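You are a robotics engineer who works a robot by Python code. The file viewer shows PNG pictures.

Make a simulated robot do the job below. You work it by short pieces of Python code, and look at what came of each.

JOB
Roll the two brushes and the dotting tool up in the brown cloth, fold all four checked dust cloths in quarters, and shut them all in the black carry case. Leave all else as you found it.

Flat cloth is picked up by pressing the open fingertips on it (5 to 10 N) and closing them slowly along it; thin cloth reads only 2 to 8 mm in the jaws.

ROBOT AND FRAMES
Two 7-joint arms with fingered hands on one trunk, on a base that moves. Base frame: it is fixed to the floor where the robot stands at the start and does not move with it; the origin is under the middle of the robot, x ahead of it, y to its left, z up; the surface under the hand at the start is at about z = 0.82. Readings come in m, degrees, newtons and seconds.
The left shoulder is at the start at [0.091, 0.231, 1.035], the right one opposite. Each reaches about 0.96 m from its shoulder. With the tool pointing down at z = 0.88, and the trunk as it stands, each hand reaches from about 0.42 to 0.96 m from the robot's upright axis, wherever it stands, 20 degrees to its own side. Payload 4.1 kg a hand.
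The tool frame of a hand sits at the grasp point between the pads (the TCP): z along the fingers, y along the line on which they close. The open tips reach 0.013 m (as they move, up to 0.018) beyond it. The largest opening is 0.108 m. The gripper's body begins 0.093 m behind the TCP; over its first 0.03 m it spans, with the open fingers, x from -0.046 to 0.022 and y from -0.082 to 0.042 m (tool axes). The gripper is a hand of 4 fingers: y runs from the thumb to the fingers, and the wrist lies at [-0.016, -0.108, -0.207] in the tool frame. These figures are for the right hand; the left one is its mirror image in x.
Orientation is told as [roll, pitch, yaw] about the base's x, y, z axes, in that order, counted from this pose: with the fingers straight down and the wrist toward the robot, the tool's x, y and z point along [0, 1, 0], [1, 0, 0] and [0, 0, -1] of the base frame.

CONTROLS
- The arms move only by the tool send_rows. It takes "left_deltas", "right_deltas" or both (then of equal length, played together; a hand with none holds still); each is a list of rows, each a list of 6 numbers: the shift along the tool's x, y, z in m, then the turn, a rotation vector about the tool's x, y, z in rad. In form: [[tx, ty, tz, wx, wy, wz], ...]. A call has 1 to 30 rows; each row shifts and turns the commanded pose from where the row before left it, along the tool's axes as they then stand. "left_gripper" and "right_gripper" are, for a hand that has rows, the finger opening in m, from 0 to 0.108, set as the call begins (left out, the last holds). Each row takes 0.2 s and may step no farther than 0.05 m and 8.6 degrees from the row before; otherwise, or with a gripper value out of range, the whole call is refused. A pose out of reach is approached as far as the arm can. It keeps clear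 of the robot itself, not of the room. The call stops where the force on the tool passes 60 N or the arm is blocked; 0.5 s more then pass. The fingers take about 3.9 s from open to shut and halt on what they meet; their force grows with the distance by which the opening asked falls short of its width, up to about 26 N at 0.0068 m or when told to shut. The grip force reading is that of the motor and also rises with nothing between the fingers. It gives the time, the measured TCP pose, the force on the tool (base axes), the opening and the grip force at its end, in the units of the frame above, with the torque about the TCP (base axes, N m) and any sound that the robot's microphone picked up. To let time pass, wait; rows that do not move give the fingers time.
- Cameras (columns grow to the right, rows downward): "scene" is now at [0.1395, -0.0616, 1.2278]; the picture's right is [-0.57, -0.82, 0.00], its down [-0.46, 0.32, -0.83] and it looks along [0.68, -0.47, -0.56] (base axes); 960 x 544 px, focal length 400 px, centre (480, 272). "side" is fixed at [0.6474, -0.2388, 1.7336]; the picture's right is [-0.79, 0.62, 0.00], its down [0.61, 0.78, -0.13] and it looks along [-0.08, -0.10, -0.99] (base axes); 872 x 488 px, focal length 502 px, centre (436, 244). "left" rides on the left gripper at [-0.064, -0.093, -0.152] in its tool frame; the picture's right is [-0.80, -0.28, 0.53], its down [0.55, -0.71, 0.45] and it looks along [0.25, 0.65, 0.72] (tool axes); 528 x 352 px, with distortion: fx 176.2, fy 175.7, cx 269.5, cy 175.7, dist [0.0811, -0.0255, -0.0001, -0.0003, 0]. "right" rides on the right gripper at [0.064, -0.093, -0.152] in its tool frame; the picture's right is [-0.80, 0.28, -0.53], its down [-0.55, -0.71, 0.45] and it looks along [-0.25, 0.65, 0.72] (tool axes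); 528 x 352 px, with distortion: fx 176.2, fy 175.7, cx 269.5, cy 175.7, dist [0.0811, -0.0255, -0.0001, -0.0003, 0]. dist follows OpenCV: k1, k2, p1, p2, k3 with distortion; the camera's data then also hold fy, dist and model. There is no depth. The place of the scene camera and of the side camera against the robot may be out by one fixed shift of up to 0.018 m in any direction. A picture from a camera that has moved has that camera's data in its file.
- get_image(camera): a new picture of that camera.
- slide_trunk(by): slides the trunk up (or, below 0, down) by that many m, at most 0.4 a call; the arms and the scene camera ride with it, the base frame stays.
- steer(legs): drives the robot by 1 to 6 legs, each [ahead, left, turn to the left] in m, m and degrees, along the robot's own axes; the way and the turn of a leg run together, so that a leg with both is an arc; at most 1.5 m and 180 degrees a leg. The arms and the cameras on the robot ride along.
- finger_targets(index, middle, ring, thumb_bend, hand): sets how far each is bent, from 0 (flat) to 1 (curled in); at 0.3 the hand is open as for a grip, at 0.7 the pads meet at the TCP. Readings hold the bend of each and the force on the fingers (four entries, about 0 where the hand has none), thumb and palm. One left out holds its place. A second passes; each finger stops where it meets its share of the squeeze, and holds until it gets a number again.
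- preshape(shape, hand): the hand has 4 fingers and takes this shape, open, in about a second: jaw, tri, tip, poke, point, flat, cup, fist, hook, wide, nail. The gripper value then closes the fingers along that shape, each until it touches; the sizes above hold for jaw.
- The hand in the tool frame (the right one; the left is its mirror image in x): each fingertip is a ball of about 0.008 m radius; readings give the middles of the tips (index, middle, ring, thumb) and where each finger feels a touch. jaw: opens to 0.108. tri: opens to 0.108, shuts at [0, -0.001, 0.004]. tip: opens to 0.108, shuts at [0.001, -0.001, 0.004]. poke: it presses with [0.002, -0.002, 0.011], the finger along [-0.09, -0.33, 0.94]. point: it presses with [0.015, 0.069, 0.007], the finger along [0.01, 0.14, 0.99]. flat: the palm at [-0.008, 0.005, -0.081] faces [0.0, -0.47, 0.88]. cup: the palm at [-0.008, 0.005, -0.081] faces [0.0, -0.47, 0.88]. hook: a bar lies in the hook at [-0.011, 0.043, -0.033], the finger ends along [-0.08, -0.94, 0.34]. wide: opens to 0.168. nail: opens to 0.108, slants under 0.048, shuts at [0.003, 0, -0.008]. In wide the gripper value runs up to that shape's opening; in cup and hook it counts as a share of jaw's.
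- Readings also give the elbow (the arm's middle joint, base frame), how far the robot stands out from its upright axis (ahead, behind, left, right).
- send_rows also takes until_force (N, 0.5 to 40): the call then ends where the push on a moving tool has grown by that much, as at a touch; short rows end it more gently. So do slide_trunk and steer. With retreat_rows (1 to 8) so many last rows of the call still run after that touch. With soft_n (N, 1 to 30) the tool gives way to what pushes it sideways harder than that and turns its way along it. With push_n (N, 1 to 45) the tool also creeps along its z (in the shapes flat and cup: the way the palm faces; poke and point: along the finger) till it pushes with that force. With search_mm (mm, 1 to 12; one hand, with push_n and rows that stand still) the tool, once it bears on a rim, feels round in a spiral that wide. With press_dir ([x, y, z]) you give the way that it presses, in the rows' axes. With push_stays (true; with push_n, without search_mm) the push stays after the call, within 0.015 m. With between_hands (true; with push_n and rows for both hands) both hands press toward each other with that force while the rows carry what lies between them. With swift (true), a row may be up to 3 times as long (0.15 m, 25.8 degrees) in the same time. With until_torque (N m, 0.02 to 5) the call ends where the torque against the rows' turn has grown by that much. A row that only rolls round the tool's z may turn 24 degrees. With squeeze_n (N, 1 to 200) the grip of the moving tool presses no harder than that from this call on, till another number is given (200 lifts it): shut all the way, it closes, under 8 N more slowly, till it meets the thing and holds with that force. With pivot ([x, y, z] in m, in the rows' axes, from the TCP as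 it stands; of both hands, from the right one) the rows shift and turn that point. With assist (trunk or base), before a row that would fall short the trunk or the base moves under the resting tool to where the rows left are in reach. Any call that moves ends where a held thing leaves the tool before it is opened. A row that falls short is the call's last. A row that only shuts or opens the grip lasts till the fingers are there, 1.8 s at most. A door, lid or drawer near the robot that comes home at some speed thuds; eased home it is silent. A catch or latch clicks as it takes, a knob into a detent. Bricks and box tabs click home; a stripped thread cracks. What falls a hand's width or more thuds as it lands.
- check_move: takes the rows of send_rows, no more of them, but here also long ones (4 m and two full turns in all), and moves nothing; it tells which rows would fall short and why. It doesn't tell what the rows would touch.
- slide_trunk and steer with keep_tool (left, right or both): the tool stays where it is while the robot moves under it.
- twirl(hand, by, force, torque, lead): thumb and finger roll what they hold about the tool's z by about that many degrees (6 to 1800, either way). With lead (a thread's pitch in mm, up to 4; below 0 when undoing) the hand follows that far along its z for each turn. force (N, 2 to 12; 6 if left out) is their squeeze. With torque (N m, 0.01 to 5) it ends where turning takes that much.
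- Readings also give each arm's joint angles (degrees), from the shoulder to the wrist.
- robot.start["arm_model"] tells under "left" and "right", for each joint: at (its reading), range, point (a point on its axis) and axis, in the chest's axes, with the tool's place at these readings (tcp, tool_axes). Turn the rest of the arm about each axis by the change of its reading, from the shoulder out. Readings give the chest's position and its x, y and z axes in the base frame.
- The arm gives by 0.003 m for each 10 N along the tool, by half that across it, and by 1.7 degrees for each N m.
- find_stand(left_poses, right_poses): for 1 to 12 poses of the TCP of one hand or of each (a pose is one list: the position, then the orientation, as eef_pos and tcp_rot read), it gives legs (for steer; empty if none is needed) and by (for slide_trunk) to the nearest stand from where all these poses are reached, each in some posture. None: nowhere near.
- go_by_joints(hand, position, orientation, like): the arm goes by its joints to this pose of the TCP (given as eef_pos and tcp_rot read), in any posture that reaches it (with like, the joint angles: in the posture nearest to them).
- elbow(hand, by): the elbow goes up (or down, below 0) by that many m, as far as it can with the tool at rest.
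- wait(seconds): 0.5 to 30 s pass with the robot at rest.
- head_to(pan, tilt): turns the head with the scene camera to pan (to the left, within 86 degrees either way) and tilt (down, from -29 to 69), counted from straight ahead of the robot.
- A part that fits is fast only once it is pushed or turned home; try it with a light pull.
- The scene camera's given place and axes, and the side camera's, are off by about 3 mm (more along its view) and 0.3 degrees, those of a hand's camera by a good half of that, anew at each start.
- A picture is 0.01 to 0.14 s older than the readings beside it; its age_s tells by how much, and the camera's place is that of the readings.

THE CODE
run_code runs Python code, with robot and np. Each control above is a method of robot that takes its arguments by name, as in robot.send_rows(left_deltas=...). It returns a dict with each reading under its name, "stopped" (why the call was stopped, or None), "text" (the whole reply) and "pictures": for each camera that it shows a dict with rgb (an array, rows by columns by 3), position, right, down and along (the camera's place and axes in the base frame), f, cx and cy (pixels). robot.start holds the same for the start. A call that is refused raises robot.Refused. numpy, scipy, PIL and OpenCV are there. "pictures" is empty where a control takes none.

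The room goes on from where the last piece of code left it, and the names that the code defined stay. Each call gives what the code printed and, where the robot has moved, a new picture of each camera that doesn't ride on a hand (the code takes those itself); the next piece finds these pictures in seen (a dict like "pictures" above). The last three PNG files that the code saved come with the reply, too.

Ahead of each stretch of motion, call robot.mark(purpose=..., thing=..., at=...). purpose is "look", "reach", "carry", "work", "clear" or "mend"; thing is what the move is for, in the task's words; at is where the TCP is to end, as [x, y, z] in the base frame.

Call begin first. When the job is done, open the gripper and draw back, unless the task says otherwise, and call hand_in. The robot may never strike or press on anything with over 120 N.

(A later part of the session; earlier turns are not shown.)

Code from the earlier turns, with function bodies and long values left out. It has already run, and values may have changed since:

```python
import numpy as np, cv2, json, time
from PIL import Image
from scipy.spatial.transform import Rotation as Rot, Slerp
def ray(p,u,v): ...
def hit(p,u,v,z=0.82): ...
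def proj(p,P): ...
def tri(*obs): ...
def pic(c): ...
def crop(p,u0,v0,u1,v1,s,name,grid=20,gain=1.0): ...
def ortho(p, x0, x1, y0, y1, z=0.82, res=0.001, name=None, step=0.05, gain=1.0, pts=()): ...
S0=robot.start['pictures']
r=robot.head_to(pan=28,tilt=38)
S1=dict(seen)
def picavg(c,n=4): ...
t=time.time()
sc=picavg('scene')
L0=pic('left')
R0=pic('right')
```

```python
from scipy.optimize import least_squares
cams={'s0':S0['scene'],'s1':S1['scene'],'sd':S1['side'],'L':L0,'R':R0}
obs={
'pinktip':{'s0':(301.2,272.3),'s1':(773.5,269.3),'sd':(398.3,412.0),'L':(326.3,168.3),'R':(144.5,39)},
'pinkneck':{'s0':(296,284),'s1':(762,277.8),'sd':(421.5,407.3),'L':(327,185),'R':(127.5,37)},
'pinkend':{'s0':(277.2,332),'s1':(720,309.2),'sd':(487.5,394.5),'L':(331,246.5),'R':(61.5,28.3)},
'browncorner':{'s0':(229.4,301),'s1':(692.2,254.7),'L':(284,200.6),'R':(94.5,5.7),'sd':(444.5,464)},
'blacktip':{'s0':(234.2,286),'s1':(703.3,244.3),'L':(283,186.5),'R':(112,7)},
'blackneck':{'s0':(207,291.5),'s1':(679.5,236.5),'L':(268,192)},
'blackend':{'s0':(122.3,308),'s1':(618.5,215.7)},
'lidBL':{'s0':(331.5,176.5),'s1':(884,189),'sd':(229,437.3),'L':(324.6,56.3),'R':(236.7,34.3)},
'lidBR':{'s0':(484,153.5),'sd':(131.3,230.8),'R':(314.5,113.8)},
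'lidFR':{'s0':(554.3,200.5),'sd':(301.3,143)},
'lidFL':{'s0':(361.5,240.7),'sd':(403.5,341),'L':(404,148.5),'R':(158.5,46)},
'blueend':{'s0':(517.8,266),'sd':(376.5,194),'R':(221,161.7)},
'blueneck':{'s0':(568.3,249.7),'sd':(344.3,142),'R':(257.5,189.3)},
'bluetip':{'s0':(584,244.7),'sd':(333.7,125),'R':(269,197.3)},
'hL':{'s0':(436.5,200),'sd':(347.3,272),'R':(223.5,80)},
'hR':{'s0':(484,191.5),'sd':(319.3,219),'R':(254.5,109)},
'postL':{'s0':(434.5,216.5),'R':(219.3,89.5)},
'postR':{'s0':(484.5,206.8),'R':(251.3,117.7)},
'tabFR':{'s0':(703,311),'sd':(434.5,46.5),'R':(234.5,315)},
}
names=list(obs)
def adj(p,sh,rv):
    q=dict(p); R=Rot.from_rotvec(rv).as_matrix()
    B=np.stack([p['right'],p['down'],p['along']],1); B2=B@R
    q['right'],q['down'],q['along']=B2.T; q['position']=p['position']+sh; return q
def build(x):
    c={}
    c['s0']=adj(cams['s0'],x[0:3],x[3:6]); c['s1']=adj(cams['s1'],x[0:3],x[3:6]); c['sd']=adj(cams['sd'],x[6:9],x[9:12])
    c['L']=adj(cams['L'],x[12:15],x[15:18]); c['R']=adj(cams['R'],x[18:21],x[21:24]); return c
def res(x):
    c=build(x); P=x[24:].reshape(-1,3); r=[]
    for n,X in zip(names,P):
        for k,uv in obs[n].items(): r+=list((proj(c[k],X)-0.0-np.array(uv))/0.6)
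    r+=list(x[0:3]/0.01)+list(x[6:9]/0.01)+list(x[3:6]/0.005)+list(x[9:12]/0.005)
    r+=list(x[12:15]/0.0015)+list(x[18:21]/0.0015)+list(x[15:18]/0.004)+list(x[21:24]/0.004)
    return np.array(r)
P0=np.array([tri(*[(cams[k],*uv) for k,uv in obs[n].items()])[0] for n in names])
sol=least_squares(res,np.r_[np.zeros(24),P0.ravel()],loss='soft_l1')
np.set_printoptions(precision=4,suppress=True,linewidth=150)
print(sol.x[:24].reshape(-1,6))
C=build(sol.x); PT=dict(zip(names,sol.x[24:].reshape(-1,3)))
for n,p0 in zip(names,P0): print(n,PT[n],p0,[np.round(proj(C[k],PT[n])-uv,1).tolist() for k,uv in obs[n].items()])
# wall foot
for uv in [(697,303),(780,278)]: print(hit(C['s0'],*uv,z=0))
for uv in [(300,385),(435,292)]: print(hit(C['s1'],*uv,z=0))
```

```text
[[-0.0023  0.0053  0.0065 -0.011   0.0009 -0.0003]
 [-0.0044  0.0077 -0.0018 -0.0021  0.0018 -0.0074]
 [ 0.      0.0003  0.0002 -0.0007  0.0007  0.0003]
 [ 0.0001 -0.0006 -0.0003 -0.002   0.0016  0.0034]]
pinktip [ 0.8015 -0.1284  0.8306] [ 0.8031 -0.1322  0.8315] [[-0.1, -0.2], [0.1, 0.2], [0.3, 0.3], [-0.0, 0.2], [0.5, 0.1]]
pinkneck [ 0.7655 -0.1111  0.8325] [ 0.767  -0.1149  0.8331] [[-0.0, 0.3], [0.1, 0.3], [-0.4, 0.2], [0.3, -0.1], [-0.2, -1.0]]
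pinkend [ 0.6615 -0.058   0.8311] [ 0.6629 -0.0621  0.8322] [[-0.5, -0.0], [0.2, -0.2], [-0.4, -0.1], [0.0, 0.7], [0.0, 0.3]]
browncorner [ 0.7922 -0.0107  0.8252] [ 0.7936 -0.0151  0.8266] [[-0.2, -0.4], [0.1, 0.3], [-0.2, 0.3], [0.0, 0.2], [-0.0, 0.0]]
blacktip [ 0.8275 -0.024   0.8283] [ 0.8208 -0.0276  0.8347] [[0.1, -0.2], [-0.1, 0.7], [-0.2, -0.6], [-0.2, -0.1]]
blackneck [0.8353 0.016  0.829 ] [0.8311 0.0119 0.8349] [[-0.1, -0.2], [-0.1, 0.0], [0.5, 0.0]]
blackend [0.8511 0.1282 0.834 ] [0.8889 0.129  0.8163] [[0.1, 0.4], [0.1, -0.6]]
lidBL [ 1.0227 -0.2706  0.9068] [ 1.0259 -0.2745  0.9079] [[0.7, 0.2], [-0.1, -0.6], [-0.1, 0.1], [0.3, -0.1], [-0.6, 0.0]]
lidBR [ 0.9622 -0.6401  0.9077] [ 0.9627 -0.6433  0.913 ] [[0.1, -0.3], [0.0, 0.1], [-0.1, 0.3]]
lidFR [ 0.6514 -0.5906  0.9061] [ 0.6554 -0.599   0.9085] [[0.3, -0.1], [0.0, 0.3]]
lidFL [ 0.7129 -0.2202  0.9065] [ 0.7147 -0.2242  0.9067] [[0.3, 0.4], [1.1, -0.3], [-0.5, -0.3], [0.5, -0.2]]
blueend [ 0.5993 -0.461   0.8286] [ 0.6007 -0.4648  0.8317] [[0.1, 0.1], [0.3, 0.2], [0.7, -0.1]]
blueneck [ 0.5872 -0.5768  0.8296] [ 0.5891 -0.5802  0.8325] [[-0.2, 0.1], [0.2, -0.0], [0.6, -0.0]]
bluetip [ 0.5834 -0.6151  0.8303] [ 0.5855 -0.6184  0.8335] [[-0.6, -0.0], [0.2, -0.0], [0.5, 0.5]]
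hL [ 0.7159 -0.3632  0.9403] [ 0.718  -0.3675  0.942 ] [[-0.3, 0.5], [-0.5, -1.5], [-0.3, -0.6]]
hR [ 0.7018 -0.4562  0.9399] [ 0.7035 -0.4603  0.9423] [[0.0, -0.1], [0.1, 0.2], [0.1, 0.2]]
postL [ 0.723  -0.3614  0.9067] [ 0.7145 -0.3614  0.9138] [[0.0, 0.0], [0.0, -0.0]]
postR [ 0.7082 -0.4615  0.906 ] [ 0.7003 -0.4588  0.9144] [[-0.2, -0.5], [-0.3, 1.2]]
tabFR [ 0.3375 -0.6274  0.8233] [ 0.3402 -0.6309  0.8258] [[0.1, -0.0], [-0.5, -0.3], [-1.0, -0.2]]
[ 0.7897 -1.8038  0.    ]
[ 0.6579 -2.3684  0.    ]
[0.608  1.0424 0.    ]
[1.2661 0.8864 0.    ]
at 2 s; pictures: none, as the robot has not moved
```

```python
CAL={'scene':(sol.x[0:3].copy(),sol.x[3:6].copy()),'side':(sol.x[6:9].copy(),sol.x[9:12].copy()),'left':(np.zeros(3),sol.x[15:18].copy()),'right':(np.zeros(3),sol.x[21:24].copy())}
def cal(p,c):
    sh,rv=CAL[c]
    if c=='scene': sh=Rot.from_euler('z',ST['robot x, y, heading'][2],degrees=True).apply(sh)
    return adj(p,sh,rv)
def cam(c): return cal(pic(c),c)
ST=dict(r)
ZT=0.823
R00=np.array([[0,1,0],[1,0,0],[0,0,-1.]]).T
def RM(rpy): return Rot.from_euler('xyz',rpy,degrees=True).as_matrix()@R00
def RPY(R): return Rot.from_matrix(R@R00.T).as_euler('xyz',degrees=True)
def ori(yaw,tilt=0,lean=0):
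    # tilt>0: wrist goes forward (fingers point back); lean>0: about the hand's forward axis
    return (Rot.from_euler('z',yaw,degrees=True)*Rot.from_euler('y',tilt,degrees=True)*Rot.from_euler('x',lean,degrees=True)).as_matrix()@R00
def pose(h): return np.array(ST[h+'_eef_pos'],float),RM(ST[h+'_tcp_rot'])
TA=-11.4; EU=np.array([np.cos(np.radians(TA)),np.sin(np.radians(TA)),0]); EV=np.array([-EU[1],EU[0],0]); EZ=np.array([0,0,1.])
def T(u,v,h=0): return u*EU+v*EV+(ZT+h)*EZ
def UV(P): P=np.asarray(P,float); return np.array([P[:2]@EU[:2],P[:2]@EV[:2],(P[2]-ZT) if len(P)>2 else 0])
TIPLOG=[]
def upd(r,show=True):
    global ST
    ST={**ST,**{k:v for k,v in r.items() if k!='pictures'}}
    for h in ('left','right'):
        if h+'_fingertips' in r: TIPLOG.append((h,r[h+'_shape'],r[h+'_gripper_width'],np.array(r[h+'_fingertips']),r[h+'_finger forces']))
    if show: status(r)
    return r
def status(r=None):
    r=r or ST
    print('t',ST['time'],'stopped:',r.get('stopped'))
    for h in ('left','right'):
        p,R=pose(h)
        print(' ',h[0],'uvh',UV(p),'rpy',ST[h+'_tcp_rot'],'F',ST[h+'_contact_force'],'w',ST[h+'_gripper_width'],'g',ST[h+'_grip_force'],'ff',ST[h+'_finger forces'])
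    known=('time','left_','right_','trunk travel','robot x','stands out','chest','head pan')
    for l in r.get('text','').split('\n'):
        if l and not l.startswith(known): print('  >',l)
def tips(h):
    p,R=pose(h); return np.array([UV(p+R@np.array(t)) for t in ST[h+'_fingertips']])
def dense(start,wps,rnd=0.03):
    # polyline of poses with rounded corners
    P=[np.asarray(start[0],float)]+[np.asarray(w[0],float) for w in wps]; Rs=[start[1]]+[w[1] for w in wps]
    sl=Slerp(np.arange(len(P)),Rot.from_matrix(np.array(Rs)))
    n=len(P); out=[];ts=[]
    L=[np.linalg.norm(P[i+1]-P[i]) for i in range(n-1)]
    def lin(t):
        i=min(int(t),n-2); return P[i]+(t-i)*(P[i+1]-P[i])
    for t in np.linspace(0,n-1,(n-1)*60+1):
        q=lin(t); k=int(round(t))
        if 0<k<n-1 and rnd>0:
            a=min(0.5,rnd/max(L[k-1],1e-6)); b=min(0.5,rnd/max(L[k],1e-6))
            if k-a<t<k+b:
                s=0.5*(t-(k-a))/a if t<k else 0.5+0.5*(t-k)/b
                q=(1-s)**2*lin(k-a)+2*s*(1-s)*P[k]+s*s*lin(k+b)
        out.append(q);ts.append(t)
    return np.array(out),sl(ts)
def cost(P,Rr,step,ang):
    d=np.linalg.norm(np.diff(P,axis=0),axis=1)/step; a=np.degrees((Rr[:-1].inv()*Rr[1:]).magnitude())/ang
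    return np.r_[0,np.cumsum(np.maximum(d,a)+1e-9)]
def rows_from(start,poses):
    p,R=start; rows=[]
    for q,Q in poses:
        rows.append([float(x) for x in np.r_[R.T@(q-p),Rot.from_matrix(R.T@Q).as_rotvec()]]); p,R=q,Q
    return rows
def plan(paths,step=0.04,ang=7.5,rnd=0.03,n=None,ease=True,starts=None):
    starts=starts or {}
    st={h:starts.get(h,pose(h)) for h in paths}
    D={h:dense(st[h],w,rnd) for h,w in paths.items()}
    Cs={h:cost(*D[h],step,ang) for h in D}
    if len(D)==2 and len(paths['left'])==len(paths['right']):
        c=np.r_[0,np.cumsum(np.maximum(np.diff(Cs['left']),np.diff(Cs['right'])))]; Cs={h:c for h in D}
    tot=max(c[-1] for c in Cs.values())
    N=int(np.ceil(tot))+(1 if ease and tot>2 else 0); N=max(N,n or 1)
    w=np.ones(N)
    if ease and N>3: w[0]=0.6; w[-1]=0.4
    f=np.cumsum(w)/w.sum(); out={}
    for h,(P,Rr) in D.items():
        c=Cs[h]; idx=np.interp(f*c[-1],c,np.arange(len(c)))
        sl=Slerp(np.arange(len(c)),Rr)
        ps=[(np.array([np.interp(i,np.arange(len(c)),P[:,k]) for k in range(3)]),sl(min(i,len(c)-1)).as_matrix()) for i in idx]
        out[h]=rows_from(st[h],ps)
    return out
def check(paths,**k):
    rows=plan(paths,**k); N=len(next(iter(rows.values())))
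    if N>30:
        rows=plan(paths,**{**k,'step':k.get('step',0.04)*N/28,'ang':k.get('ang',7.5)*N/28})
    c=robot.check_move(**{h+'_deltas':v for h,v in rows.items()}); print(N,'rows:',c['text']); return c
def move(paths,grip=None,step=0.04,ang=7.5,rnd=0.03,n=None,ease=True,hold=0,show=True,starts=None,**kw):
    rows=plan(paths,step,ang,rnd,n,ease,starts)
    for h in rows: rows[h]+= [[0.]*6]*hold
    N=len(next(iter(rows.values()))); parts=int(np.ceil(N/30)); sz=int(np.ceil(N/parts))
    for i in range(0,N,sz):
        a={h+'_deltas':v[i:i+sz] for h,v in rows.items()}
        if grip and i==0:
            for h,g in grip.items(): a[h+'_gripper']=float(g)
        r=upd(robot.send_rows(**a,**kw),show=False)
        if r['stopped']: break
    if show or r['stopped']: status(r)
    return r
AM=robot.start['arm_model']
def fk(h,q):
    m=AM[h]; R=np.eye(3); t=np.zeros(3); pts=[];axs=[]
    for i in range(7):
        a=np.array(m['axis'][i]);a/=np.linalg.norm(a); p=np.array(m['point'][i])
        pts.append(R@p+t); axs.append(R@a)
        Ri=Rot.from_rotvec(a*np.radians(q[i]-m['at'][i])).as_matrix()
        t=t+R@(p-Ri@p); R=R@Ri
    return R@np.array(m['tcp'])+t, R@np.array(m['tool_axes']).T, np.array(pts),np.array(axs)
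def ik(h,p,R,q0,chest=None,head=None,it=60):
    chest=np.array(ST['chest position']) if chest is None else np.asarray(chest)
    head=ST['robot x, y, heading'][2] if head is None else head
    Rz=Rot.from_euler('z',head,degrees=True).as_matrix(); p=Rz.T@(p-chest); R=Rz.T@R
    rg=np.array(AM[h]['range']); q=np.array(q0,float); mid=rg.mean(1); half=(rg[:,1]-rg[:,0])/2
    for _ in range(it):
        x,X,pts,axs=fk(h,q); e=np.r_[p-x,0.3*Rot.from_matrix(R@X.T).as_rotvec()]
        J=np.r_[np.cross(axs,x-pts).T,0.3*axs.T]; Ji=J.T@np.linalg.inv(J@J.T+1e-4*np.eye(6))
        dq=Ji@e+(np.eye(7)-Ji@J)@(-0.15*((q-mid)/half)**5)
        q=np.clip(q+np.degrees(dq*min(1,0.3/(np.abs(dq).max()+1e-9))),rg[:,0],rg[:,1])
    return q,np.linalg.norm(e),np.min(np.minimum(q-rg[:,0],rg[:,1]-q)),Rz@pts[3]+chest
for n_ in PT: print(n_,UV(PT[n_]))
s1=cal(S1['scene'],'scene')
for n_,uv in dict(bNR=(616.5,350),bNL=(468.5,271),bFL=(561,207),bFR=(692,254.7)).items(): print(n_,UV(hit(s1,*uv,z=ZT+0.002)))
print('blackend',UV(hit(s1,618.5,215.7,z=ZT+0.0065)),UV(hit(s1,703.3,244.3,z=ZT+0.0065)))
for dz in (0,0.15,0.25):
  for tilt in (-35,0,40,70):
    ch=T(0.02,0.28)*[1,1,0]+[0,0,1.008+dz]
    print(dz,tilt,[ (np.round(o[0]).tolist(),round(o[1],3),round(o[2]),np.round(UV(o[3]),2).tolist()) for o in [ik('right',T(u,0.2,0.02),ori(TA,tilt),[40,40,50,90,90,-70,60],ch,TA) for u in (0.55,0.75)]])
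```

```text
pinktip [0.8111 0.0325 0.0076]
pinkneck [0.7724 0.0424 0.0095]
pinkend [0.6599 0.0739 0.0081]
browncorner [0.7787 0.1461 0.0022]
blacktip [0.8159 0.14   0.0053]
blackneck [0.8157 0.1808 0.006 ]
blackend [0.8089 0.2939 0.011 ]
lidBL [ 1.056  -0.0631  0.0838]
lidBR [ 1.0697 -0.4373  0.0847]
lidFR [ 0.7553 -0.4502  0.0831]
lidFL [ 0.7424 -0.075   0.0835]
blueend [ 0.6786 -0.3335  0.0056]
blueneck [ 0.6897 -0.4494  0.0066]
bluetip [ 0.6934 -0.4876  0.0073]
hL [ 0.7736 -0.2146  0.1173]
hR [ 0.7781 -0.3085  0.1169]
postL [ 0.7802 -0.2114  0.0837]
postR [ 0.7854 -0.3125  0.083 ]
tabFR [ 0.4549 -0.5484  0.0003]
bNR [0.5023 0.1569 0.002 ]
bNL [0.506  0.4121 0.002 ]
bFL [0.7814 0.4024 0.002 ]
bFR [0.7794 0.1468 0.002 ]
blackend [0.8145 0.2956 0.0065] [0.8162 0.1404 0.0065]
0 -35 [([19.0, -1.0, -39.0, 137.0, -35.0, -92.0, 27.0], np.float64(0.0), 7, [0.23, 0.08, -0.17]), ([39.0, 14.0, -32.0, 107.0, -15.0, -77.0, 46.0], np.float64(0.0), 37, [0.36, -0.0, -0.09])]
0 0 [([88.0, 56.0, -84.0, 140.0, 53.0, -87.0, 107.0], np.float64(0.0), 4, [0.43, -0.16, 0.26]), ([76.0, 42.0, -66.0, 100.0, 51.0, -82.0, 74.0], np.float64(0.0), 33, [0.46, -0.1, 0.17])]
0 40 [([95.0, 51.0, -82.0, 112.0, 104.0, -82.0, 78.0], np.float64(0.0), 32, [0.44, -0.12, 0.3]), ([93.0, 26.0, -77.0, 49.0, 99.0, -93.0, 42.0], np.float64(0.0), 22, [0.49, 0.03, 0.24])]
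0 70 [([93.0, 40.0, -84.0, 83.0, 129.0, -99.0, 61.0], np.float64(0.0), 16, [0.47, -0.06, 0.26]), ([95.0, 7.0, -62.0, 6.0, 89.0, -115.0, 21.0], np.float64(0.072), 0, [0.49, 0.1, 0.21])]
0.15 -35 [([1.0, 9.0, -43.0, 123.0, -43.0, -65.0, 46.0], np.float64(0.0), 21, [0.12, 0.01, -0.05]), ([25.0, 9.0, -33.0, 94.0, -29.0, -56.0, 52.0], np.float64(0.0), 32, [0.28, 0.01, 0.0])]
0.15 0 [([42.0, 36.0, -61.0, 130.0, 19.0, -102.0, 80.0], np.float64(0.0), 13, [0.36, -0.13, 0.12]), ([51.0, 26.0, -49.0, 91.0, 24.0, -83.0, 59.0], np.float64(0.0), 32, [0.41, -0.05, 0.14])]
0.15 40 [([76.0, 45.0, -82.0, 110.0, 85.0, -79.0, 80.0], np.float64(0.0), 34, [0.45, -0.12, 0.32]), ([78.0, 18.0, -68.0, 44.0, 81.0, -88.0, 39.0], np.float64(0.0), 27, [0.49, 0.05, 0.28])]
0.15 70 [([79.0, 33.0, -84.0, 78.0, 116.0, -92.0, 58.0], np.float64(0.0), 23, [0.48, -0.04, 0.31]), ([84.0, 4.0, -67.0, 9.0, 89.0, -109.0, 20.0], np.float64(0.09), 6, [0.48, 0.1, 0.29])]
0.25 -35 [([-7.0, 7.0, -39.0, 109.0, -53.0, -46.0, 57.0], np.float64(0.0), 30, [0.06, 0.02, 0.05]), ([20.0, 5.0, -30.0, 79.0, -42.0, -40.0, 61.0], np.float64(0.0), 28, [0.25, 0.04, 0.08])]
0.25 0 [([15.0, 13.0, -42.0, 116.0, -7.0, -92.0, 47.0], np.float64(0.0), 23, [0.22, -0.02, 0.08]), ([40.0, 15.0, -41.0, 80.0, 11.0, -74.0, 49.0], np.float64(0.0), 38, [0.37, -0.0, 0.17])]
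0.25 40 [([63.0, 39.0, -79.0, 102.0, 73.0, -79.0, 77.0], np.float64(0.0), 36, [0.44, -0.11, 0.33]), ([75.0, 11.0, -79.0, 30.0, 88.0, -76.0, 33.0], np.float64(0.006), 28, [0.47, 0.13, 0.34])]
0.25 70 [([69.0, 26.0, -83.0, 68.0, 107.0, -91.0, 52.0], np.float64(0.0), 24, [0.47, -0.02, 0.33]), ([77.0, 2.0, -71.0, 7.0, 90.0, -100.0, 19.0], np.float64(0.109), 5, [0.47, 0.1, 0.34])]
at 2 s; pictures: none, as the robot has not moved
```

```python
pB=T(0.6847,-0.397); pK=T(0.815,0.232)
robot.mark(purpose='reach',thing='the dotting tool and the black brush',at=(pB+[0,0,0.06]).tolist())
upd(robot.head_to(pan=0,tilt=46),False)
upd(robot.slide_trunk(by=0.18,keep_tool='both'))
paths={'left':[(pK+[-0.02,-0.02,0.12],ori(TA+0.6)),(pK+[0,0,0.06],ori(TA+0.6))],'right':[(pB+[-0.03,0,0.13],ori(TA+5.5)),(pB+[0,0,0.06],ori(TA+5.5))]}
c=check(paths); print(c)
```

```text
t 6.3 stopped: None
  l uvh [0.6699 0.0796 0.1847] rpy [0.1, 0.1, 0.1] F [-0.9, -0.9, -0.4] w 0.1076 g 0.0 ff [0.0, 0.0, 0.0, 0.1, 0.0, 0.0]
  r uvh [ 0.5096 -0.4372  0.2213] rpy [0.1, 0.1, 0.1] F [0.3, -0.9, -1.0] w 0.1079 g 0.1 ff [0.1, 0.0, 0.0, 0.1, 0.0, 0.0]
8 rows: every row is in reach
left fingertips at the last pose, as now bent (base frame): [[0.902, 0.047, 0.882], [0.907, 0.065, 0.882], [0.91, 0.083, 0.886], [0.785, 0.085, 0.883]]
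right fingertips at the last pose, as now bent (base frame): [[0.653, -0.521, 0.881], [0.652, -0.54, 0.881], [0.65, -0.558, 0.885], [0.53, -0.525, 0.883]]
{'stopped': None, 'text': 'every row is in reach\nleft fingertips at the last pose, as now bent (base frame): [[0.902, 0.047, 0.882], [0.907, 0.065, 0.882], [0.91, 0.083, 0.886], [0.785, 0.085, 0.883]]\nright fingertips at the last pose, as now bent (base frame): [[0.653, -0.521, 0.881], [0.652, -0.54, 0.881], [0.65, -0.558, 0.885], [0.53, -0.525, 0.883]]', 'every row is in reach': '', 'left fingertips at the last pose, as now bent (base frame)': [[0.902, 0.047, 0.882], [0.907, 0.065, 0.882], [0.91, 0.083, 0.886], [0.785, 0.085, 0.883]], 'right fingertips at the last pose, as now bent (base frame)': [[0.653, -0.521, 0.881], [0.652, -0.54, 0.881], [0.65, -0.558, 0.885], [0.53, -0.525, 0.883]], 'pictures': {}}
at 6 s; pictures: scene, side
```

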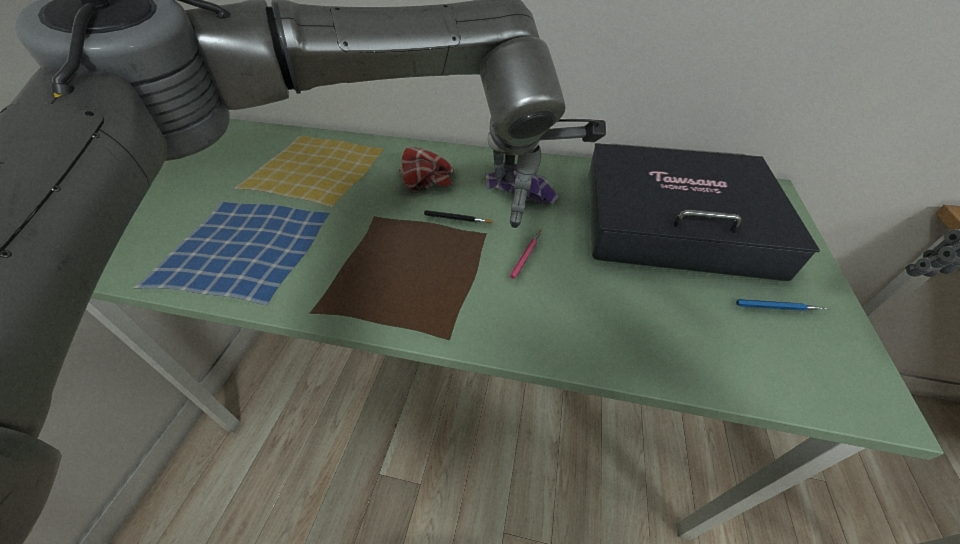

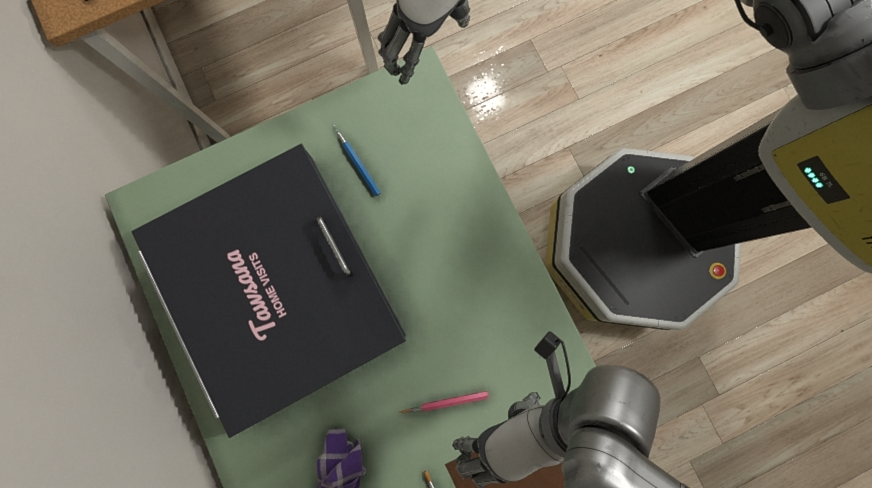

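```python
def top(p,u0,u1,v0,v1,h=0.002,res=0.001,name='a.png',step=0.05,gain=1.35,pts=(),ret=False):
    q=dict(p); M=np.stack([EU,EV,EZ])
    for k in ('position','right','down','along'): q[k]=M@p[k]
    raw=ortho(q,u0,u1,v0,v1,ZT+h,res,name,step,gain,pts)
    if ret: return raw
S2=cal(seen['scene'],'scene')
top(S2,0.42,1.18,-0.6,1.0,res=0.0013)
r=move(paths,grip={'left':0.03,'right':0.03},hold=3)
print(tips('left'),tips('right'),ST['left_fingertips'],ST['left_joint angles'],ST['right_joint angles'])
L1=cam('left');R1=cam('right')
top(L1,0.72,0.92,0.10,0.35,h=0.0065,res=0.0004,name='b.png',step=0.02,gain=1.2)
top(R1,0.58,0.78,-0.52,-0.27,h=0.0065,res=0.0004,name='c.png',step=0.02,gain=1.2)
```

```text
t 9.6 stopped: None
  l uvh [0.8139 0.2328 0.0632] rpy [-0.2, 0.0, -10.8] F [0.2, -1.4, -0.2] w 0.0298 g 0.0 ff [0.0, 0.0, 0.1, 0.0, 0.0, 0.1]
  r uvh [ 0.6836 -0.3971  0.0623] rpy [-0.1, -0.1, -5.9] F [-0.2, -0.3, -0.1] w 0.0291 g 0.1 ff [0.1, 0.1, 0.0, 0.0, 0.0, 0.1]
  > left joints allow a turn about the tool's z of: [0.0, -60.0]
  > right joints allow a turn about the tool's z of: [130.0, -200.0]
[[0.8367 0.2237 0.0592]
 [0.8366 0.2428 0.0589]
 [0.8359 0.26   0.0628]
 [0.7903 0.2339 0.0603]] [[ 0.7062 -0.3863  0.058 ]
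 [ 0.7077 -0.4049  0.0584]
 [ 0.7089 -0.4219  0.0624]
 [ 0.6594 -0.4     0.0596]] [[-0.0093, 0.0228, 0.004], [0.0098, 0.0229, 0.0043], [0.027, 0.0223, 0.0003], [0.0014, -0.0235, 0.0029]] [79.5, 28.0, -75.5, 42.4, -106.0, 47.2, -154.8] [9.1, 65.5, -8.6, 110.4, 47.7, -67.1, 33.4]
at 10 s; pictures: scene, side, a.png, b.png, c.png
```

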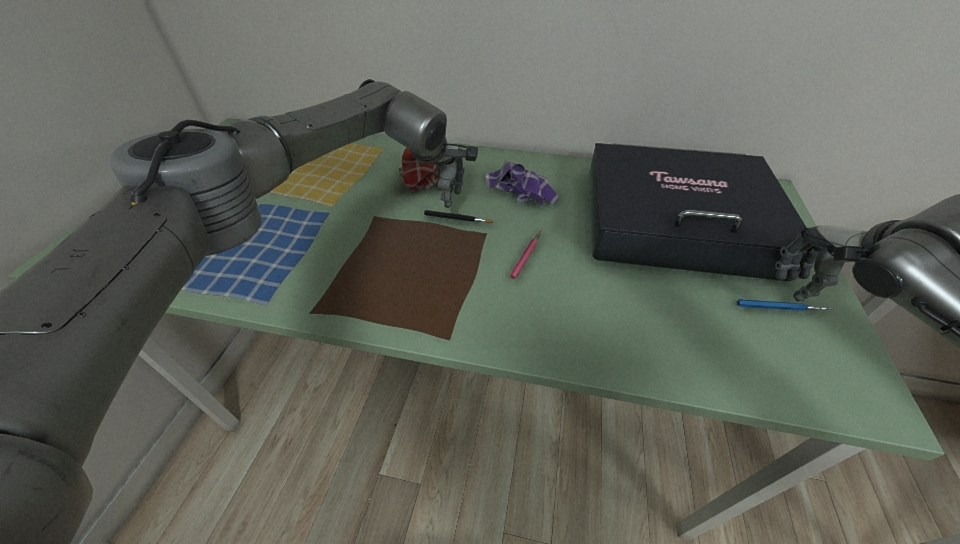

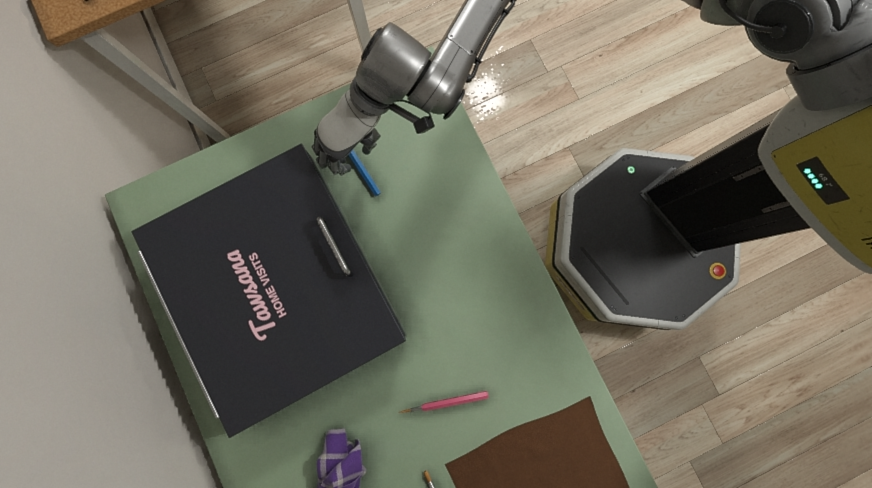

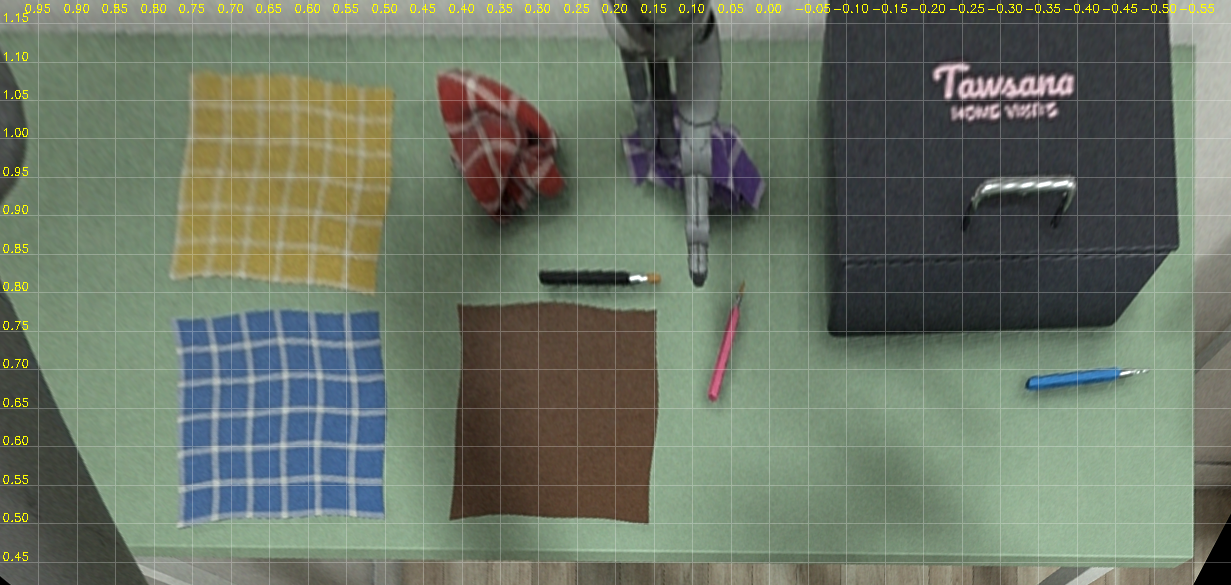

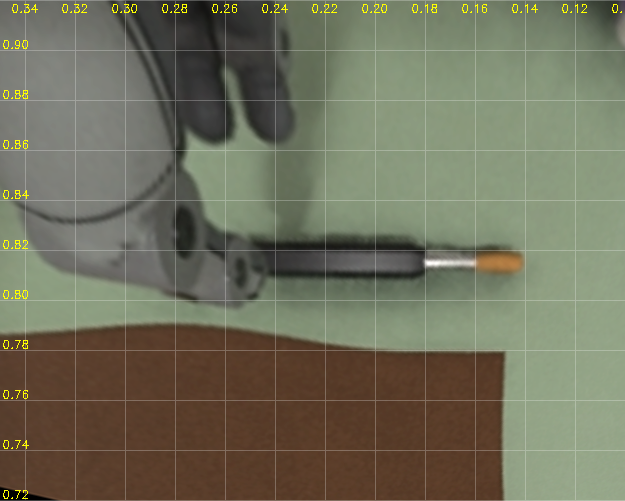

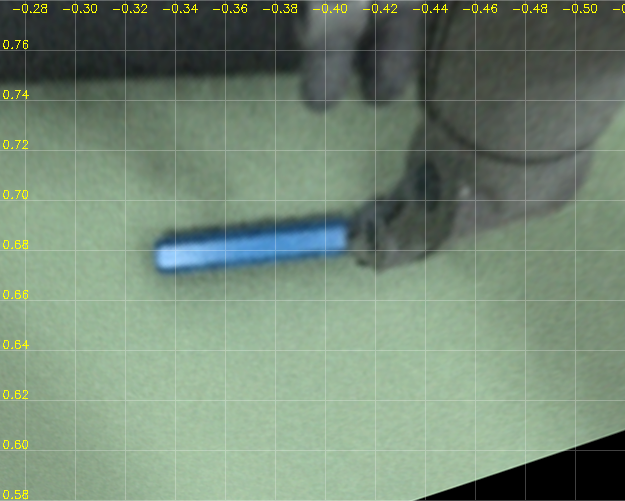

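```python
robot.mark(purpose='reach',thing='the dotting tool and the black brush',at=T(0.6847,-0.397,0.013).tolist())
tg={'left':(T(0.8158,0.232,0.021),ori(TA+0.3)),'right':(T(0.6845,-0.397,0.021),ori(TA+5.5))}
r=move({h:[tg[h]] for h in tg},step=0.015)
print(ST['chest position'])
r=move({h:[(tg[h][0]-[0,0,0.011],tg[h][1])] for h in tg},step=0.002,ease=False,until_force=5)
print(tips('left'),tips('right'))
print(r['text'])
```

```text
t 10.8 stopped: None
  l uvh [0.8159 0.2315 0.0203] rpy [0.4, -0.2, -11.4] F [0.0, -0.2, 0.2] w 0.0298 g 0.1 ff [0.0, 0.1, 0.0, 0.0, 0.0, 0.0]
  r uvh [ 0.6843 -0.3969  0.0208] rpy [0.0, -0.1, -5.9] F [-0.3, -1.1, 1.2] w 0.0291 g 0.1 ff [0.0, 0.0, 0.0, 0.1, 0.0, 0.1]
  > left joints allow a turn about the tool's z of: [0.0, -50.0]
  > right joints allow a turn about the tool's z of: [80.0, -190.0]
[0.0052, -0.002, 1.1884]
t 12.3 stopped: None
  l uvh [0.8163 0.2326 0.0104] rpy [-0.1, -0.2, -10.9] F [1.1, 0.9, 1.0] w 0.0298 g 0.1 ff [0.0, 0.0, 0.0, 0.1, 0.0, 0.0]
  r uvh [ 0.6847 -0.3967  0.0106] rpy [-0.1, -0.1, -5.9] F [-0.5, 0.2, 0.3] w 0.0291 g 0.0 ff [0.0, 0.1, 0.0, 0.1, 0.3, 0.0]
  > left joints allow a turn about the tool's z of: [0.0, -50.0]
  > right joints allow a turn about the tool's z of: [80.0, -190.0]
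[[0.8392 0.2235 0.0065]
 [0.8392 0.2426 0.0062]
 [0.8384 0.2598 0.0101]
 [0.7928 0.2338 0.0074]] [[ 0.7073 -0.3859  0.0063]
 [ 0.7078 -0.4049  0.0066]
 [ 0.71   -0.4215  0.0107]
 [ 0.6606 -0.3995  0.0079]]
time: 12.3
left_eef_pos: [0.8462, 0.0667, 0.8334]
left_tcp_rot: [-0.1, -0.2, -10.9]
left_contact_force: [1.1, 0.9, 1.0]
left_moment: [0.04, 0.34, -0.19]
left_gripper_width: 0.0298
left_grip_force: 0.1
left_shape: jaw
left_bend: [0.59, 0.59, 0.59, 0.59]
left_finger forces: [0.0, 0.0, 0.0, 0.1, 0.0, 0.0]
left_fingertips: [[-0.0093, 0.0228, 0.004], [0.0098, 0.0229, 0.0043], [0.027, 0.0223, 0.0003], [0.0014, -0.0235, 0.0029]]
left_joint angles: [76.0, 24.2, -75.9, 36.5, -106.4, 42.5, -157.4]
left_elbow: [0.465, 0.275, 1.128]
right_eef_pos: [0.5928, -0.5242, 0.8336]
right_tcp_rot: [-0.1, -0.1, -5.9]
right_contact_force: [-0.5, 0.2, 0.3]
right_moment: [-0.1, 0.07, 0.15]
right_gripper_width: 0.0291
right_grip_force: 0.0
right_shape: jaw
right_bend: [0.59, 0.59, 0.59, 0.59]
right_finger forces: [0.0, 0.1, 0.0, 0.1, 0.3, 0.0]
right_fingertips: [[0.0086, 0.0235, 0.0043], [-0.0104, 0.0222, 0.0041], [-0.0271, 0.0228, 0.0], [-0.0005, -0.0243, 0.0027]]
right_joint angles: [7.8, 61.4, -11.5, 106.8, 43.1, -62.7, 32.2]
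right_elbow: [0.141, -0.57, 1.007]
left joints allow a turn about the tool's z of: [0.0, -50.0]
right joints allow a turn about the tool's z of: [80.0, -190.0]
trunk travel left (down, up): [-0.695, 0.245]
robot x, y, heading: [-0.0026, -0.0009, 0.2]
stands out: [0.91, 0.29, 0.34, 0.65]
chest position: [0.0052, -0.0019, 1.1884]
chest axes: [[1.0, 0.0, -0.0043], [0.0, 1.0, 0.0016], [0.0043, -0.0016, 1.0]]
head pan, tilt: [0.1, 46.1]
at 12 s; pictures: scene, side
```

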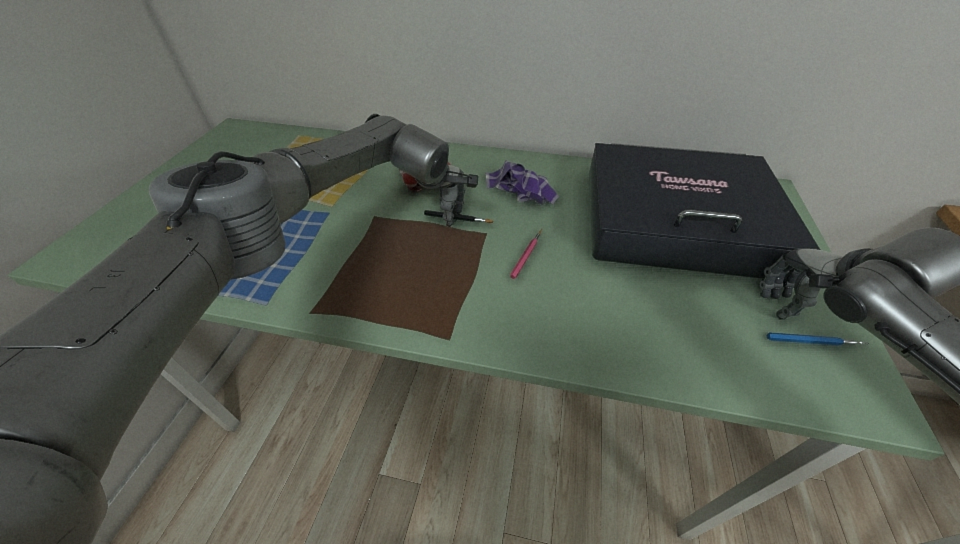

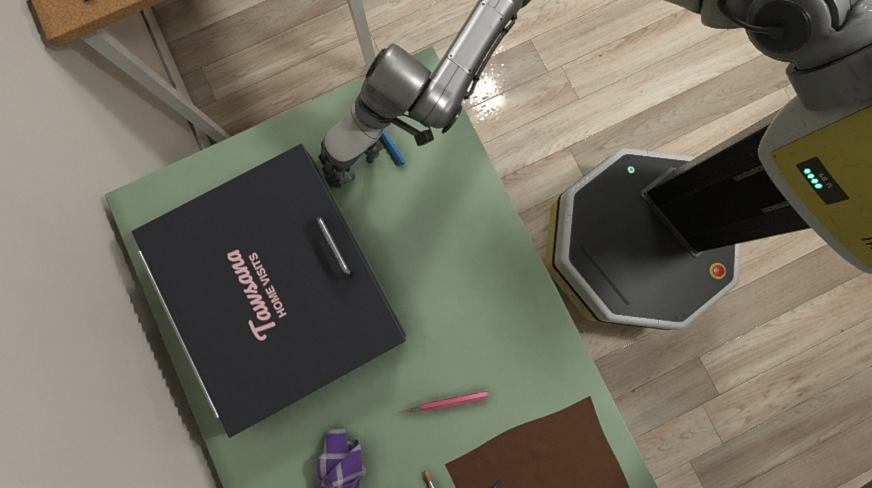

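```python
sc=cam('scene');sd=cam('side');L1=cam('left');R1=cam('right')
top(sc,0.52,0.78,-0.56,-0.27,h=0.004,res=0.0005,name='a.png',step=0.02,gain=1.3)
top(R1,0.52,0.78,-0.56,-0.27,h=0.004,res=0.0005,name='b.png',step=0.02,gain=1.2)
Image.fromarray(np.vstack([cv2.resize(q['rgb'],None,fx=1.7,fy=1.7,interpolation=cv2.INTER_CUBIC) for q in (L1,R1)])).save('c.png')
```

```text
at 12 s; pictures: a.png, b.png, c.png
```

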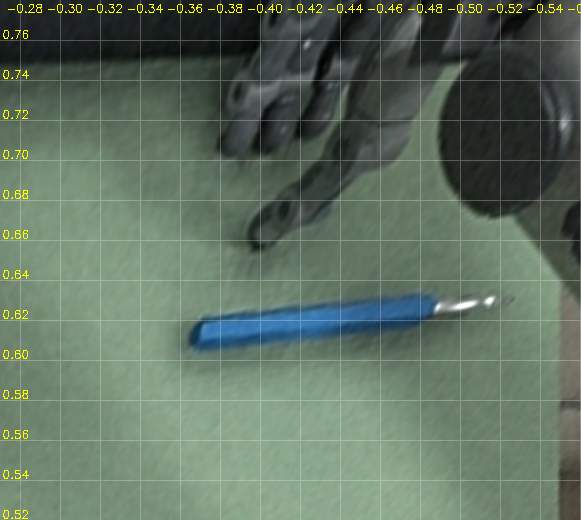

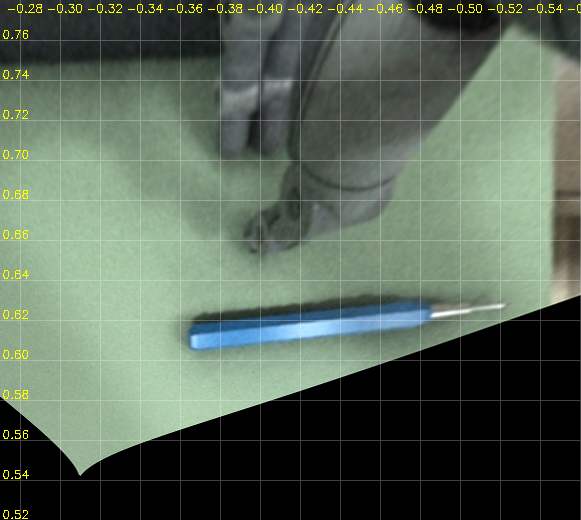

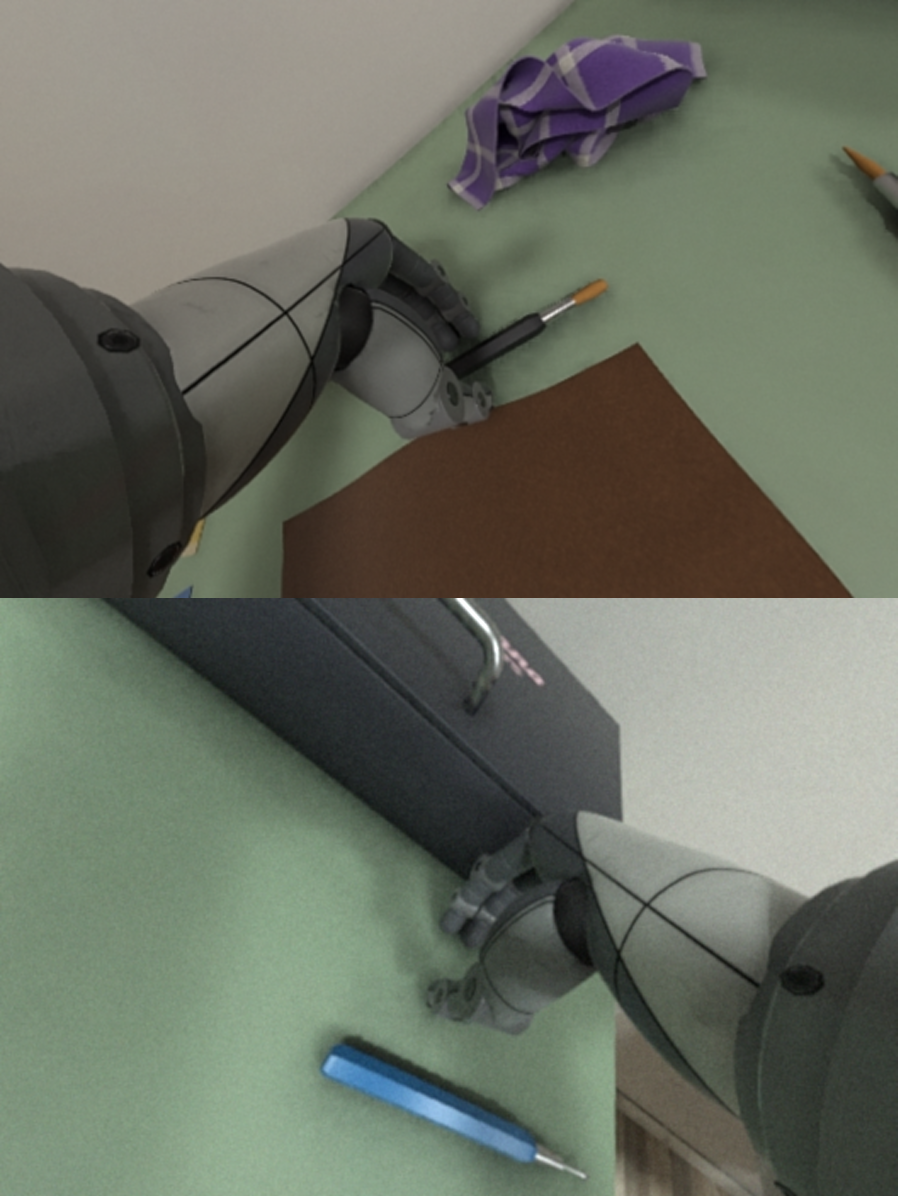

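```python
robot.mark(purpose='mend',thing='the dotting tool',at=T(0.6195,-0.431,0.010).tolist())
Rb=ori(TA+6.2)
r=move({'right':[(T(0.680,-0.399,0.05),Rb),(T(0.6195,-0.431,0.05),Rb),(T(0.6195,-0.431,0.014),Rb)]},step=0.018,rnd=0.015)
r=move({'right':[(T(0.6195,-0.431,0.0075),Rb)],'left':[(T(0.816,0.2326,0.0075),ori(TA+0.4))]},step=0.002,ease=False,until_force=5)
print(tips('left'),tips('right'))
R1=cam('right')
top(R1,0.52,0.78,-0.56,-0.27,h=0.004,res=0.0005,name='b.png',step=0.02,gain=1.2)
```

```text
t 14.5 stopped: None
  l uvh [0.8162 0.2325 0.0104] rpy [-0.1, -0.2, -10.9] F [1.4, 1.0, 0.2] w 0.0298 g 0.1 ff [0.0, 0.0, 0.0, 0.1, 0.0, 0.1]
  r uvh [ 0.6192 -0.4312  0.0137] rpy [0.0, 0.4, -5.4] F [0.7, -1.1, 0.2] w 0.0291 g 0.0 ff [0.1, 0.1, 0.0, 0.1, 0.0, 0.0]
  > right joints allow a turn about the tool's z of: [80.0, -200.0]
t 15.5 stopped: None
  l uvh [0.8153 0.2326 0.01  ] rpy [-0.2, 0.2, -10.9] F [0.6, -0.4, 3.2] w 0.0301 g 0.1 ff [2.0, 0.0, 0.0, 0.0, 1.6, 0.0]
  r uvh [ 0.6193 -0.4311  0.0103] rpy [0.0, 0.0, -5.3] F [-1.8, -0.3, 4.4] w 0.0295 g 0.1 ff [0.1, 0.4, 0.0, 0.0, 4.8, 0.0]
  > left joints allow a turn about the tool's z of: [0.0, -50.0]
  > right joints allow a turn about the tool's z of: [80.0, -200.0]
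[[0.8382 0.2235 0.006 ]
 [0.8381 0.2426 0.0056]
 [0.8374 0.2598 0.0095]
 [0.7924 0.2336 0.0068]] [[ 0.6418 -0.42    0.006 ]
 [ 0.643  -0.439   0.0063]
 [ 0.6449 -0.4556  0.0103]
 [ 0.5952 -0.4342  0.0076]]
at 16 s; pictures: scene, side, b.png
```

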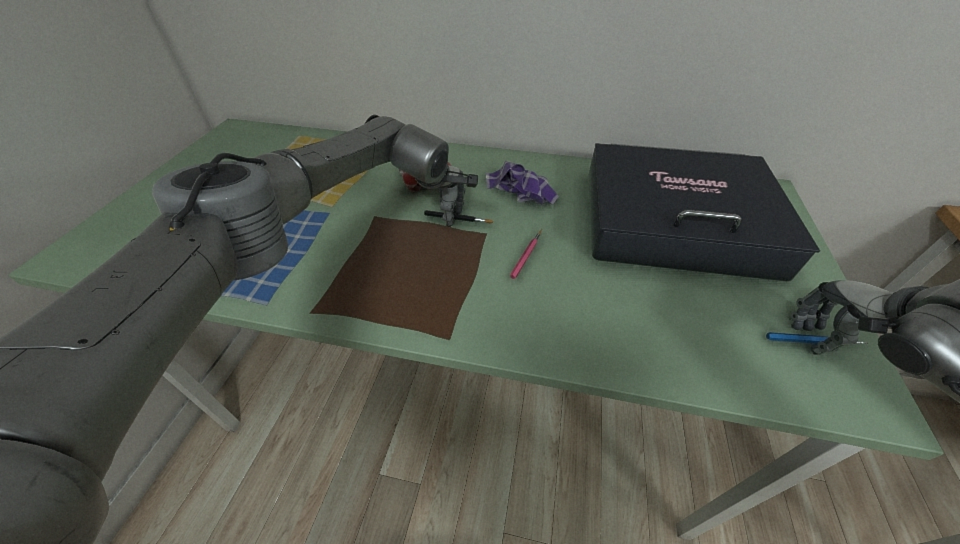

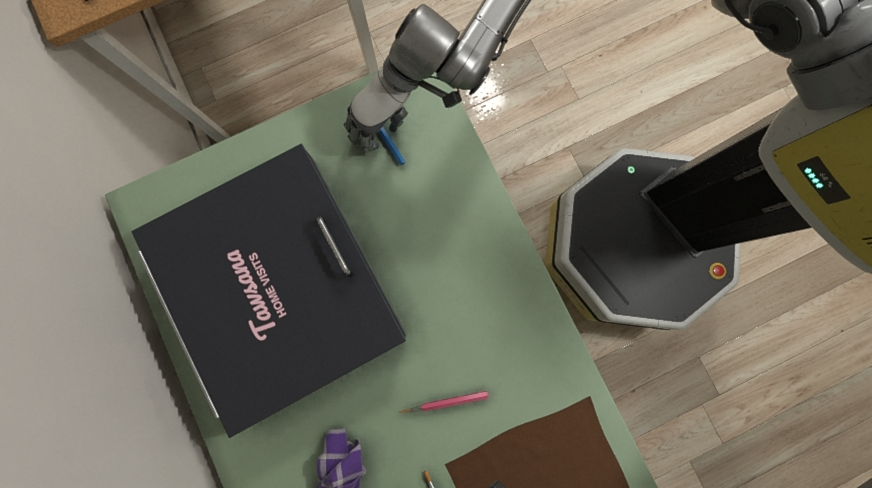

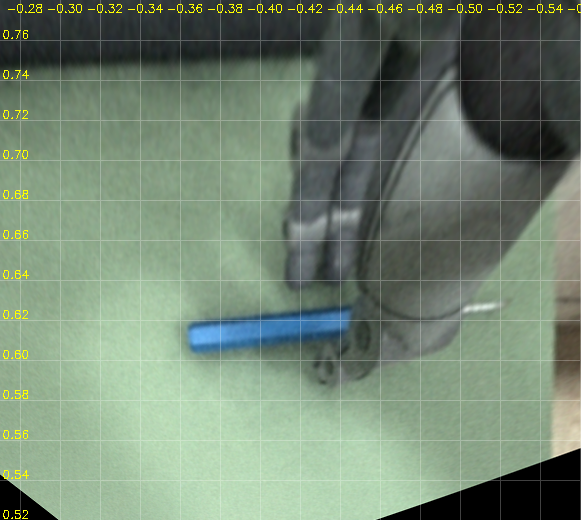

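```python
ZT=0.8205
robot.mark(purpose='carry',thing='the dotting tool and the black brush',at=T(0.58,0.29,0.05).tolist())
r=upd(robot.send_rows(left_deltas=[[0,0,-0.0015,0,0,0]]+[[0]*6]*4,right_deltas=[[0,0,-0.0018,0,0,0]]+[[0]*6]*4,left_gripper=0,right_gripper=0,squeeze_n=10))
print(ST['left_fingertips'],ST['right_fingertips'])
if min(ST['left_gripper_width'],ST['right_gripper_width'])>0.006:
    r=move({h:[(pose(h)[0]+[0,0,0.05],pose(h)[1])] for h in ('left','right')},step=0.012)
L1=cam('left');R1=cam('right')
def hands(L1=None,R1=None,name='c.png',s=1.7,gain=1.15):
    L1=L1 or cam('left'); R1=R1 or cam('right')
    Image.fromarray(np.clip(np.vstack([cv2.resize(q['rgb'],None,fx=s,fy=s,interpolation=cv2.INTER_CUBIC) for q in (L1,R1)])*gain,0,255).astype(np.uint8)).save(name)
    return L1,R1
hands(L1,R1);
```

```text
t 17.0 stopped: None
  l uvh [0.8154 0.2331 0.0126] rpy [-0.1, 0.3, -10.9] F [-0.8, -0.6, 2.0] w 0.0084 g 10.1 ff [4.1, 2.3, 1.9, 0.0, 9.1, 0.1]
  r uvh [ 0.6192 -0.4309  0.0137] rpy [-0.1, 0.0, -5.3] F [-3.5, 1.5, 2.7] w 0.0022 g 9.6 ff [4.5, 3.3, 1.7, 0.0, 11.9, 0.1]
  > left joints allow a turn about the tool's z of: [0.0, -50.0]
  > right joints allow a turn about the tool's z of: [80.0, -200.0]
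[[-0.0085, 0.0112, 0.0041], [0.0099, 0.0106, 0.0039], [0.0265, 0.01, 0.0017], [-0.0002, -0.0139, 0.003]] [[0.0093, 0.0103, 0.0056], [-0.0087, 0.0093, 0.0051], [-0.0274, 0.0071, 0.0015], [0.0003, -0.0151, 0.0043]]
at 17 s; pictures: scene, side, c.png
```

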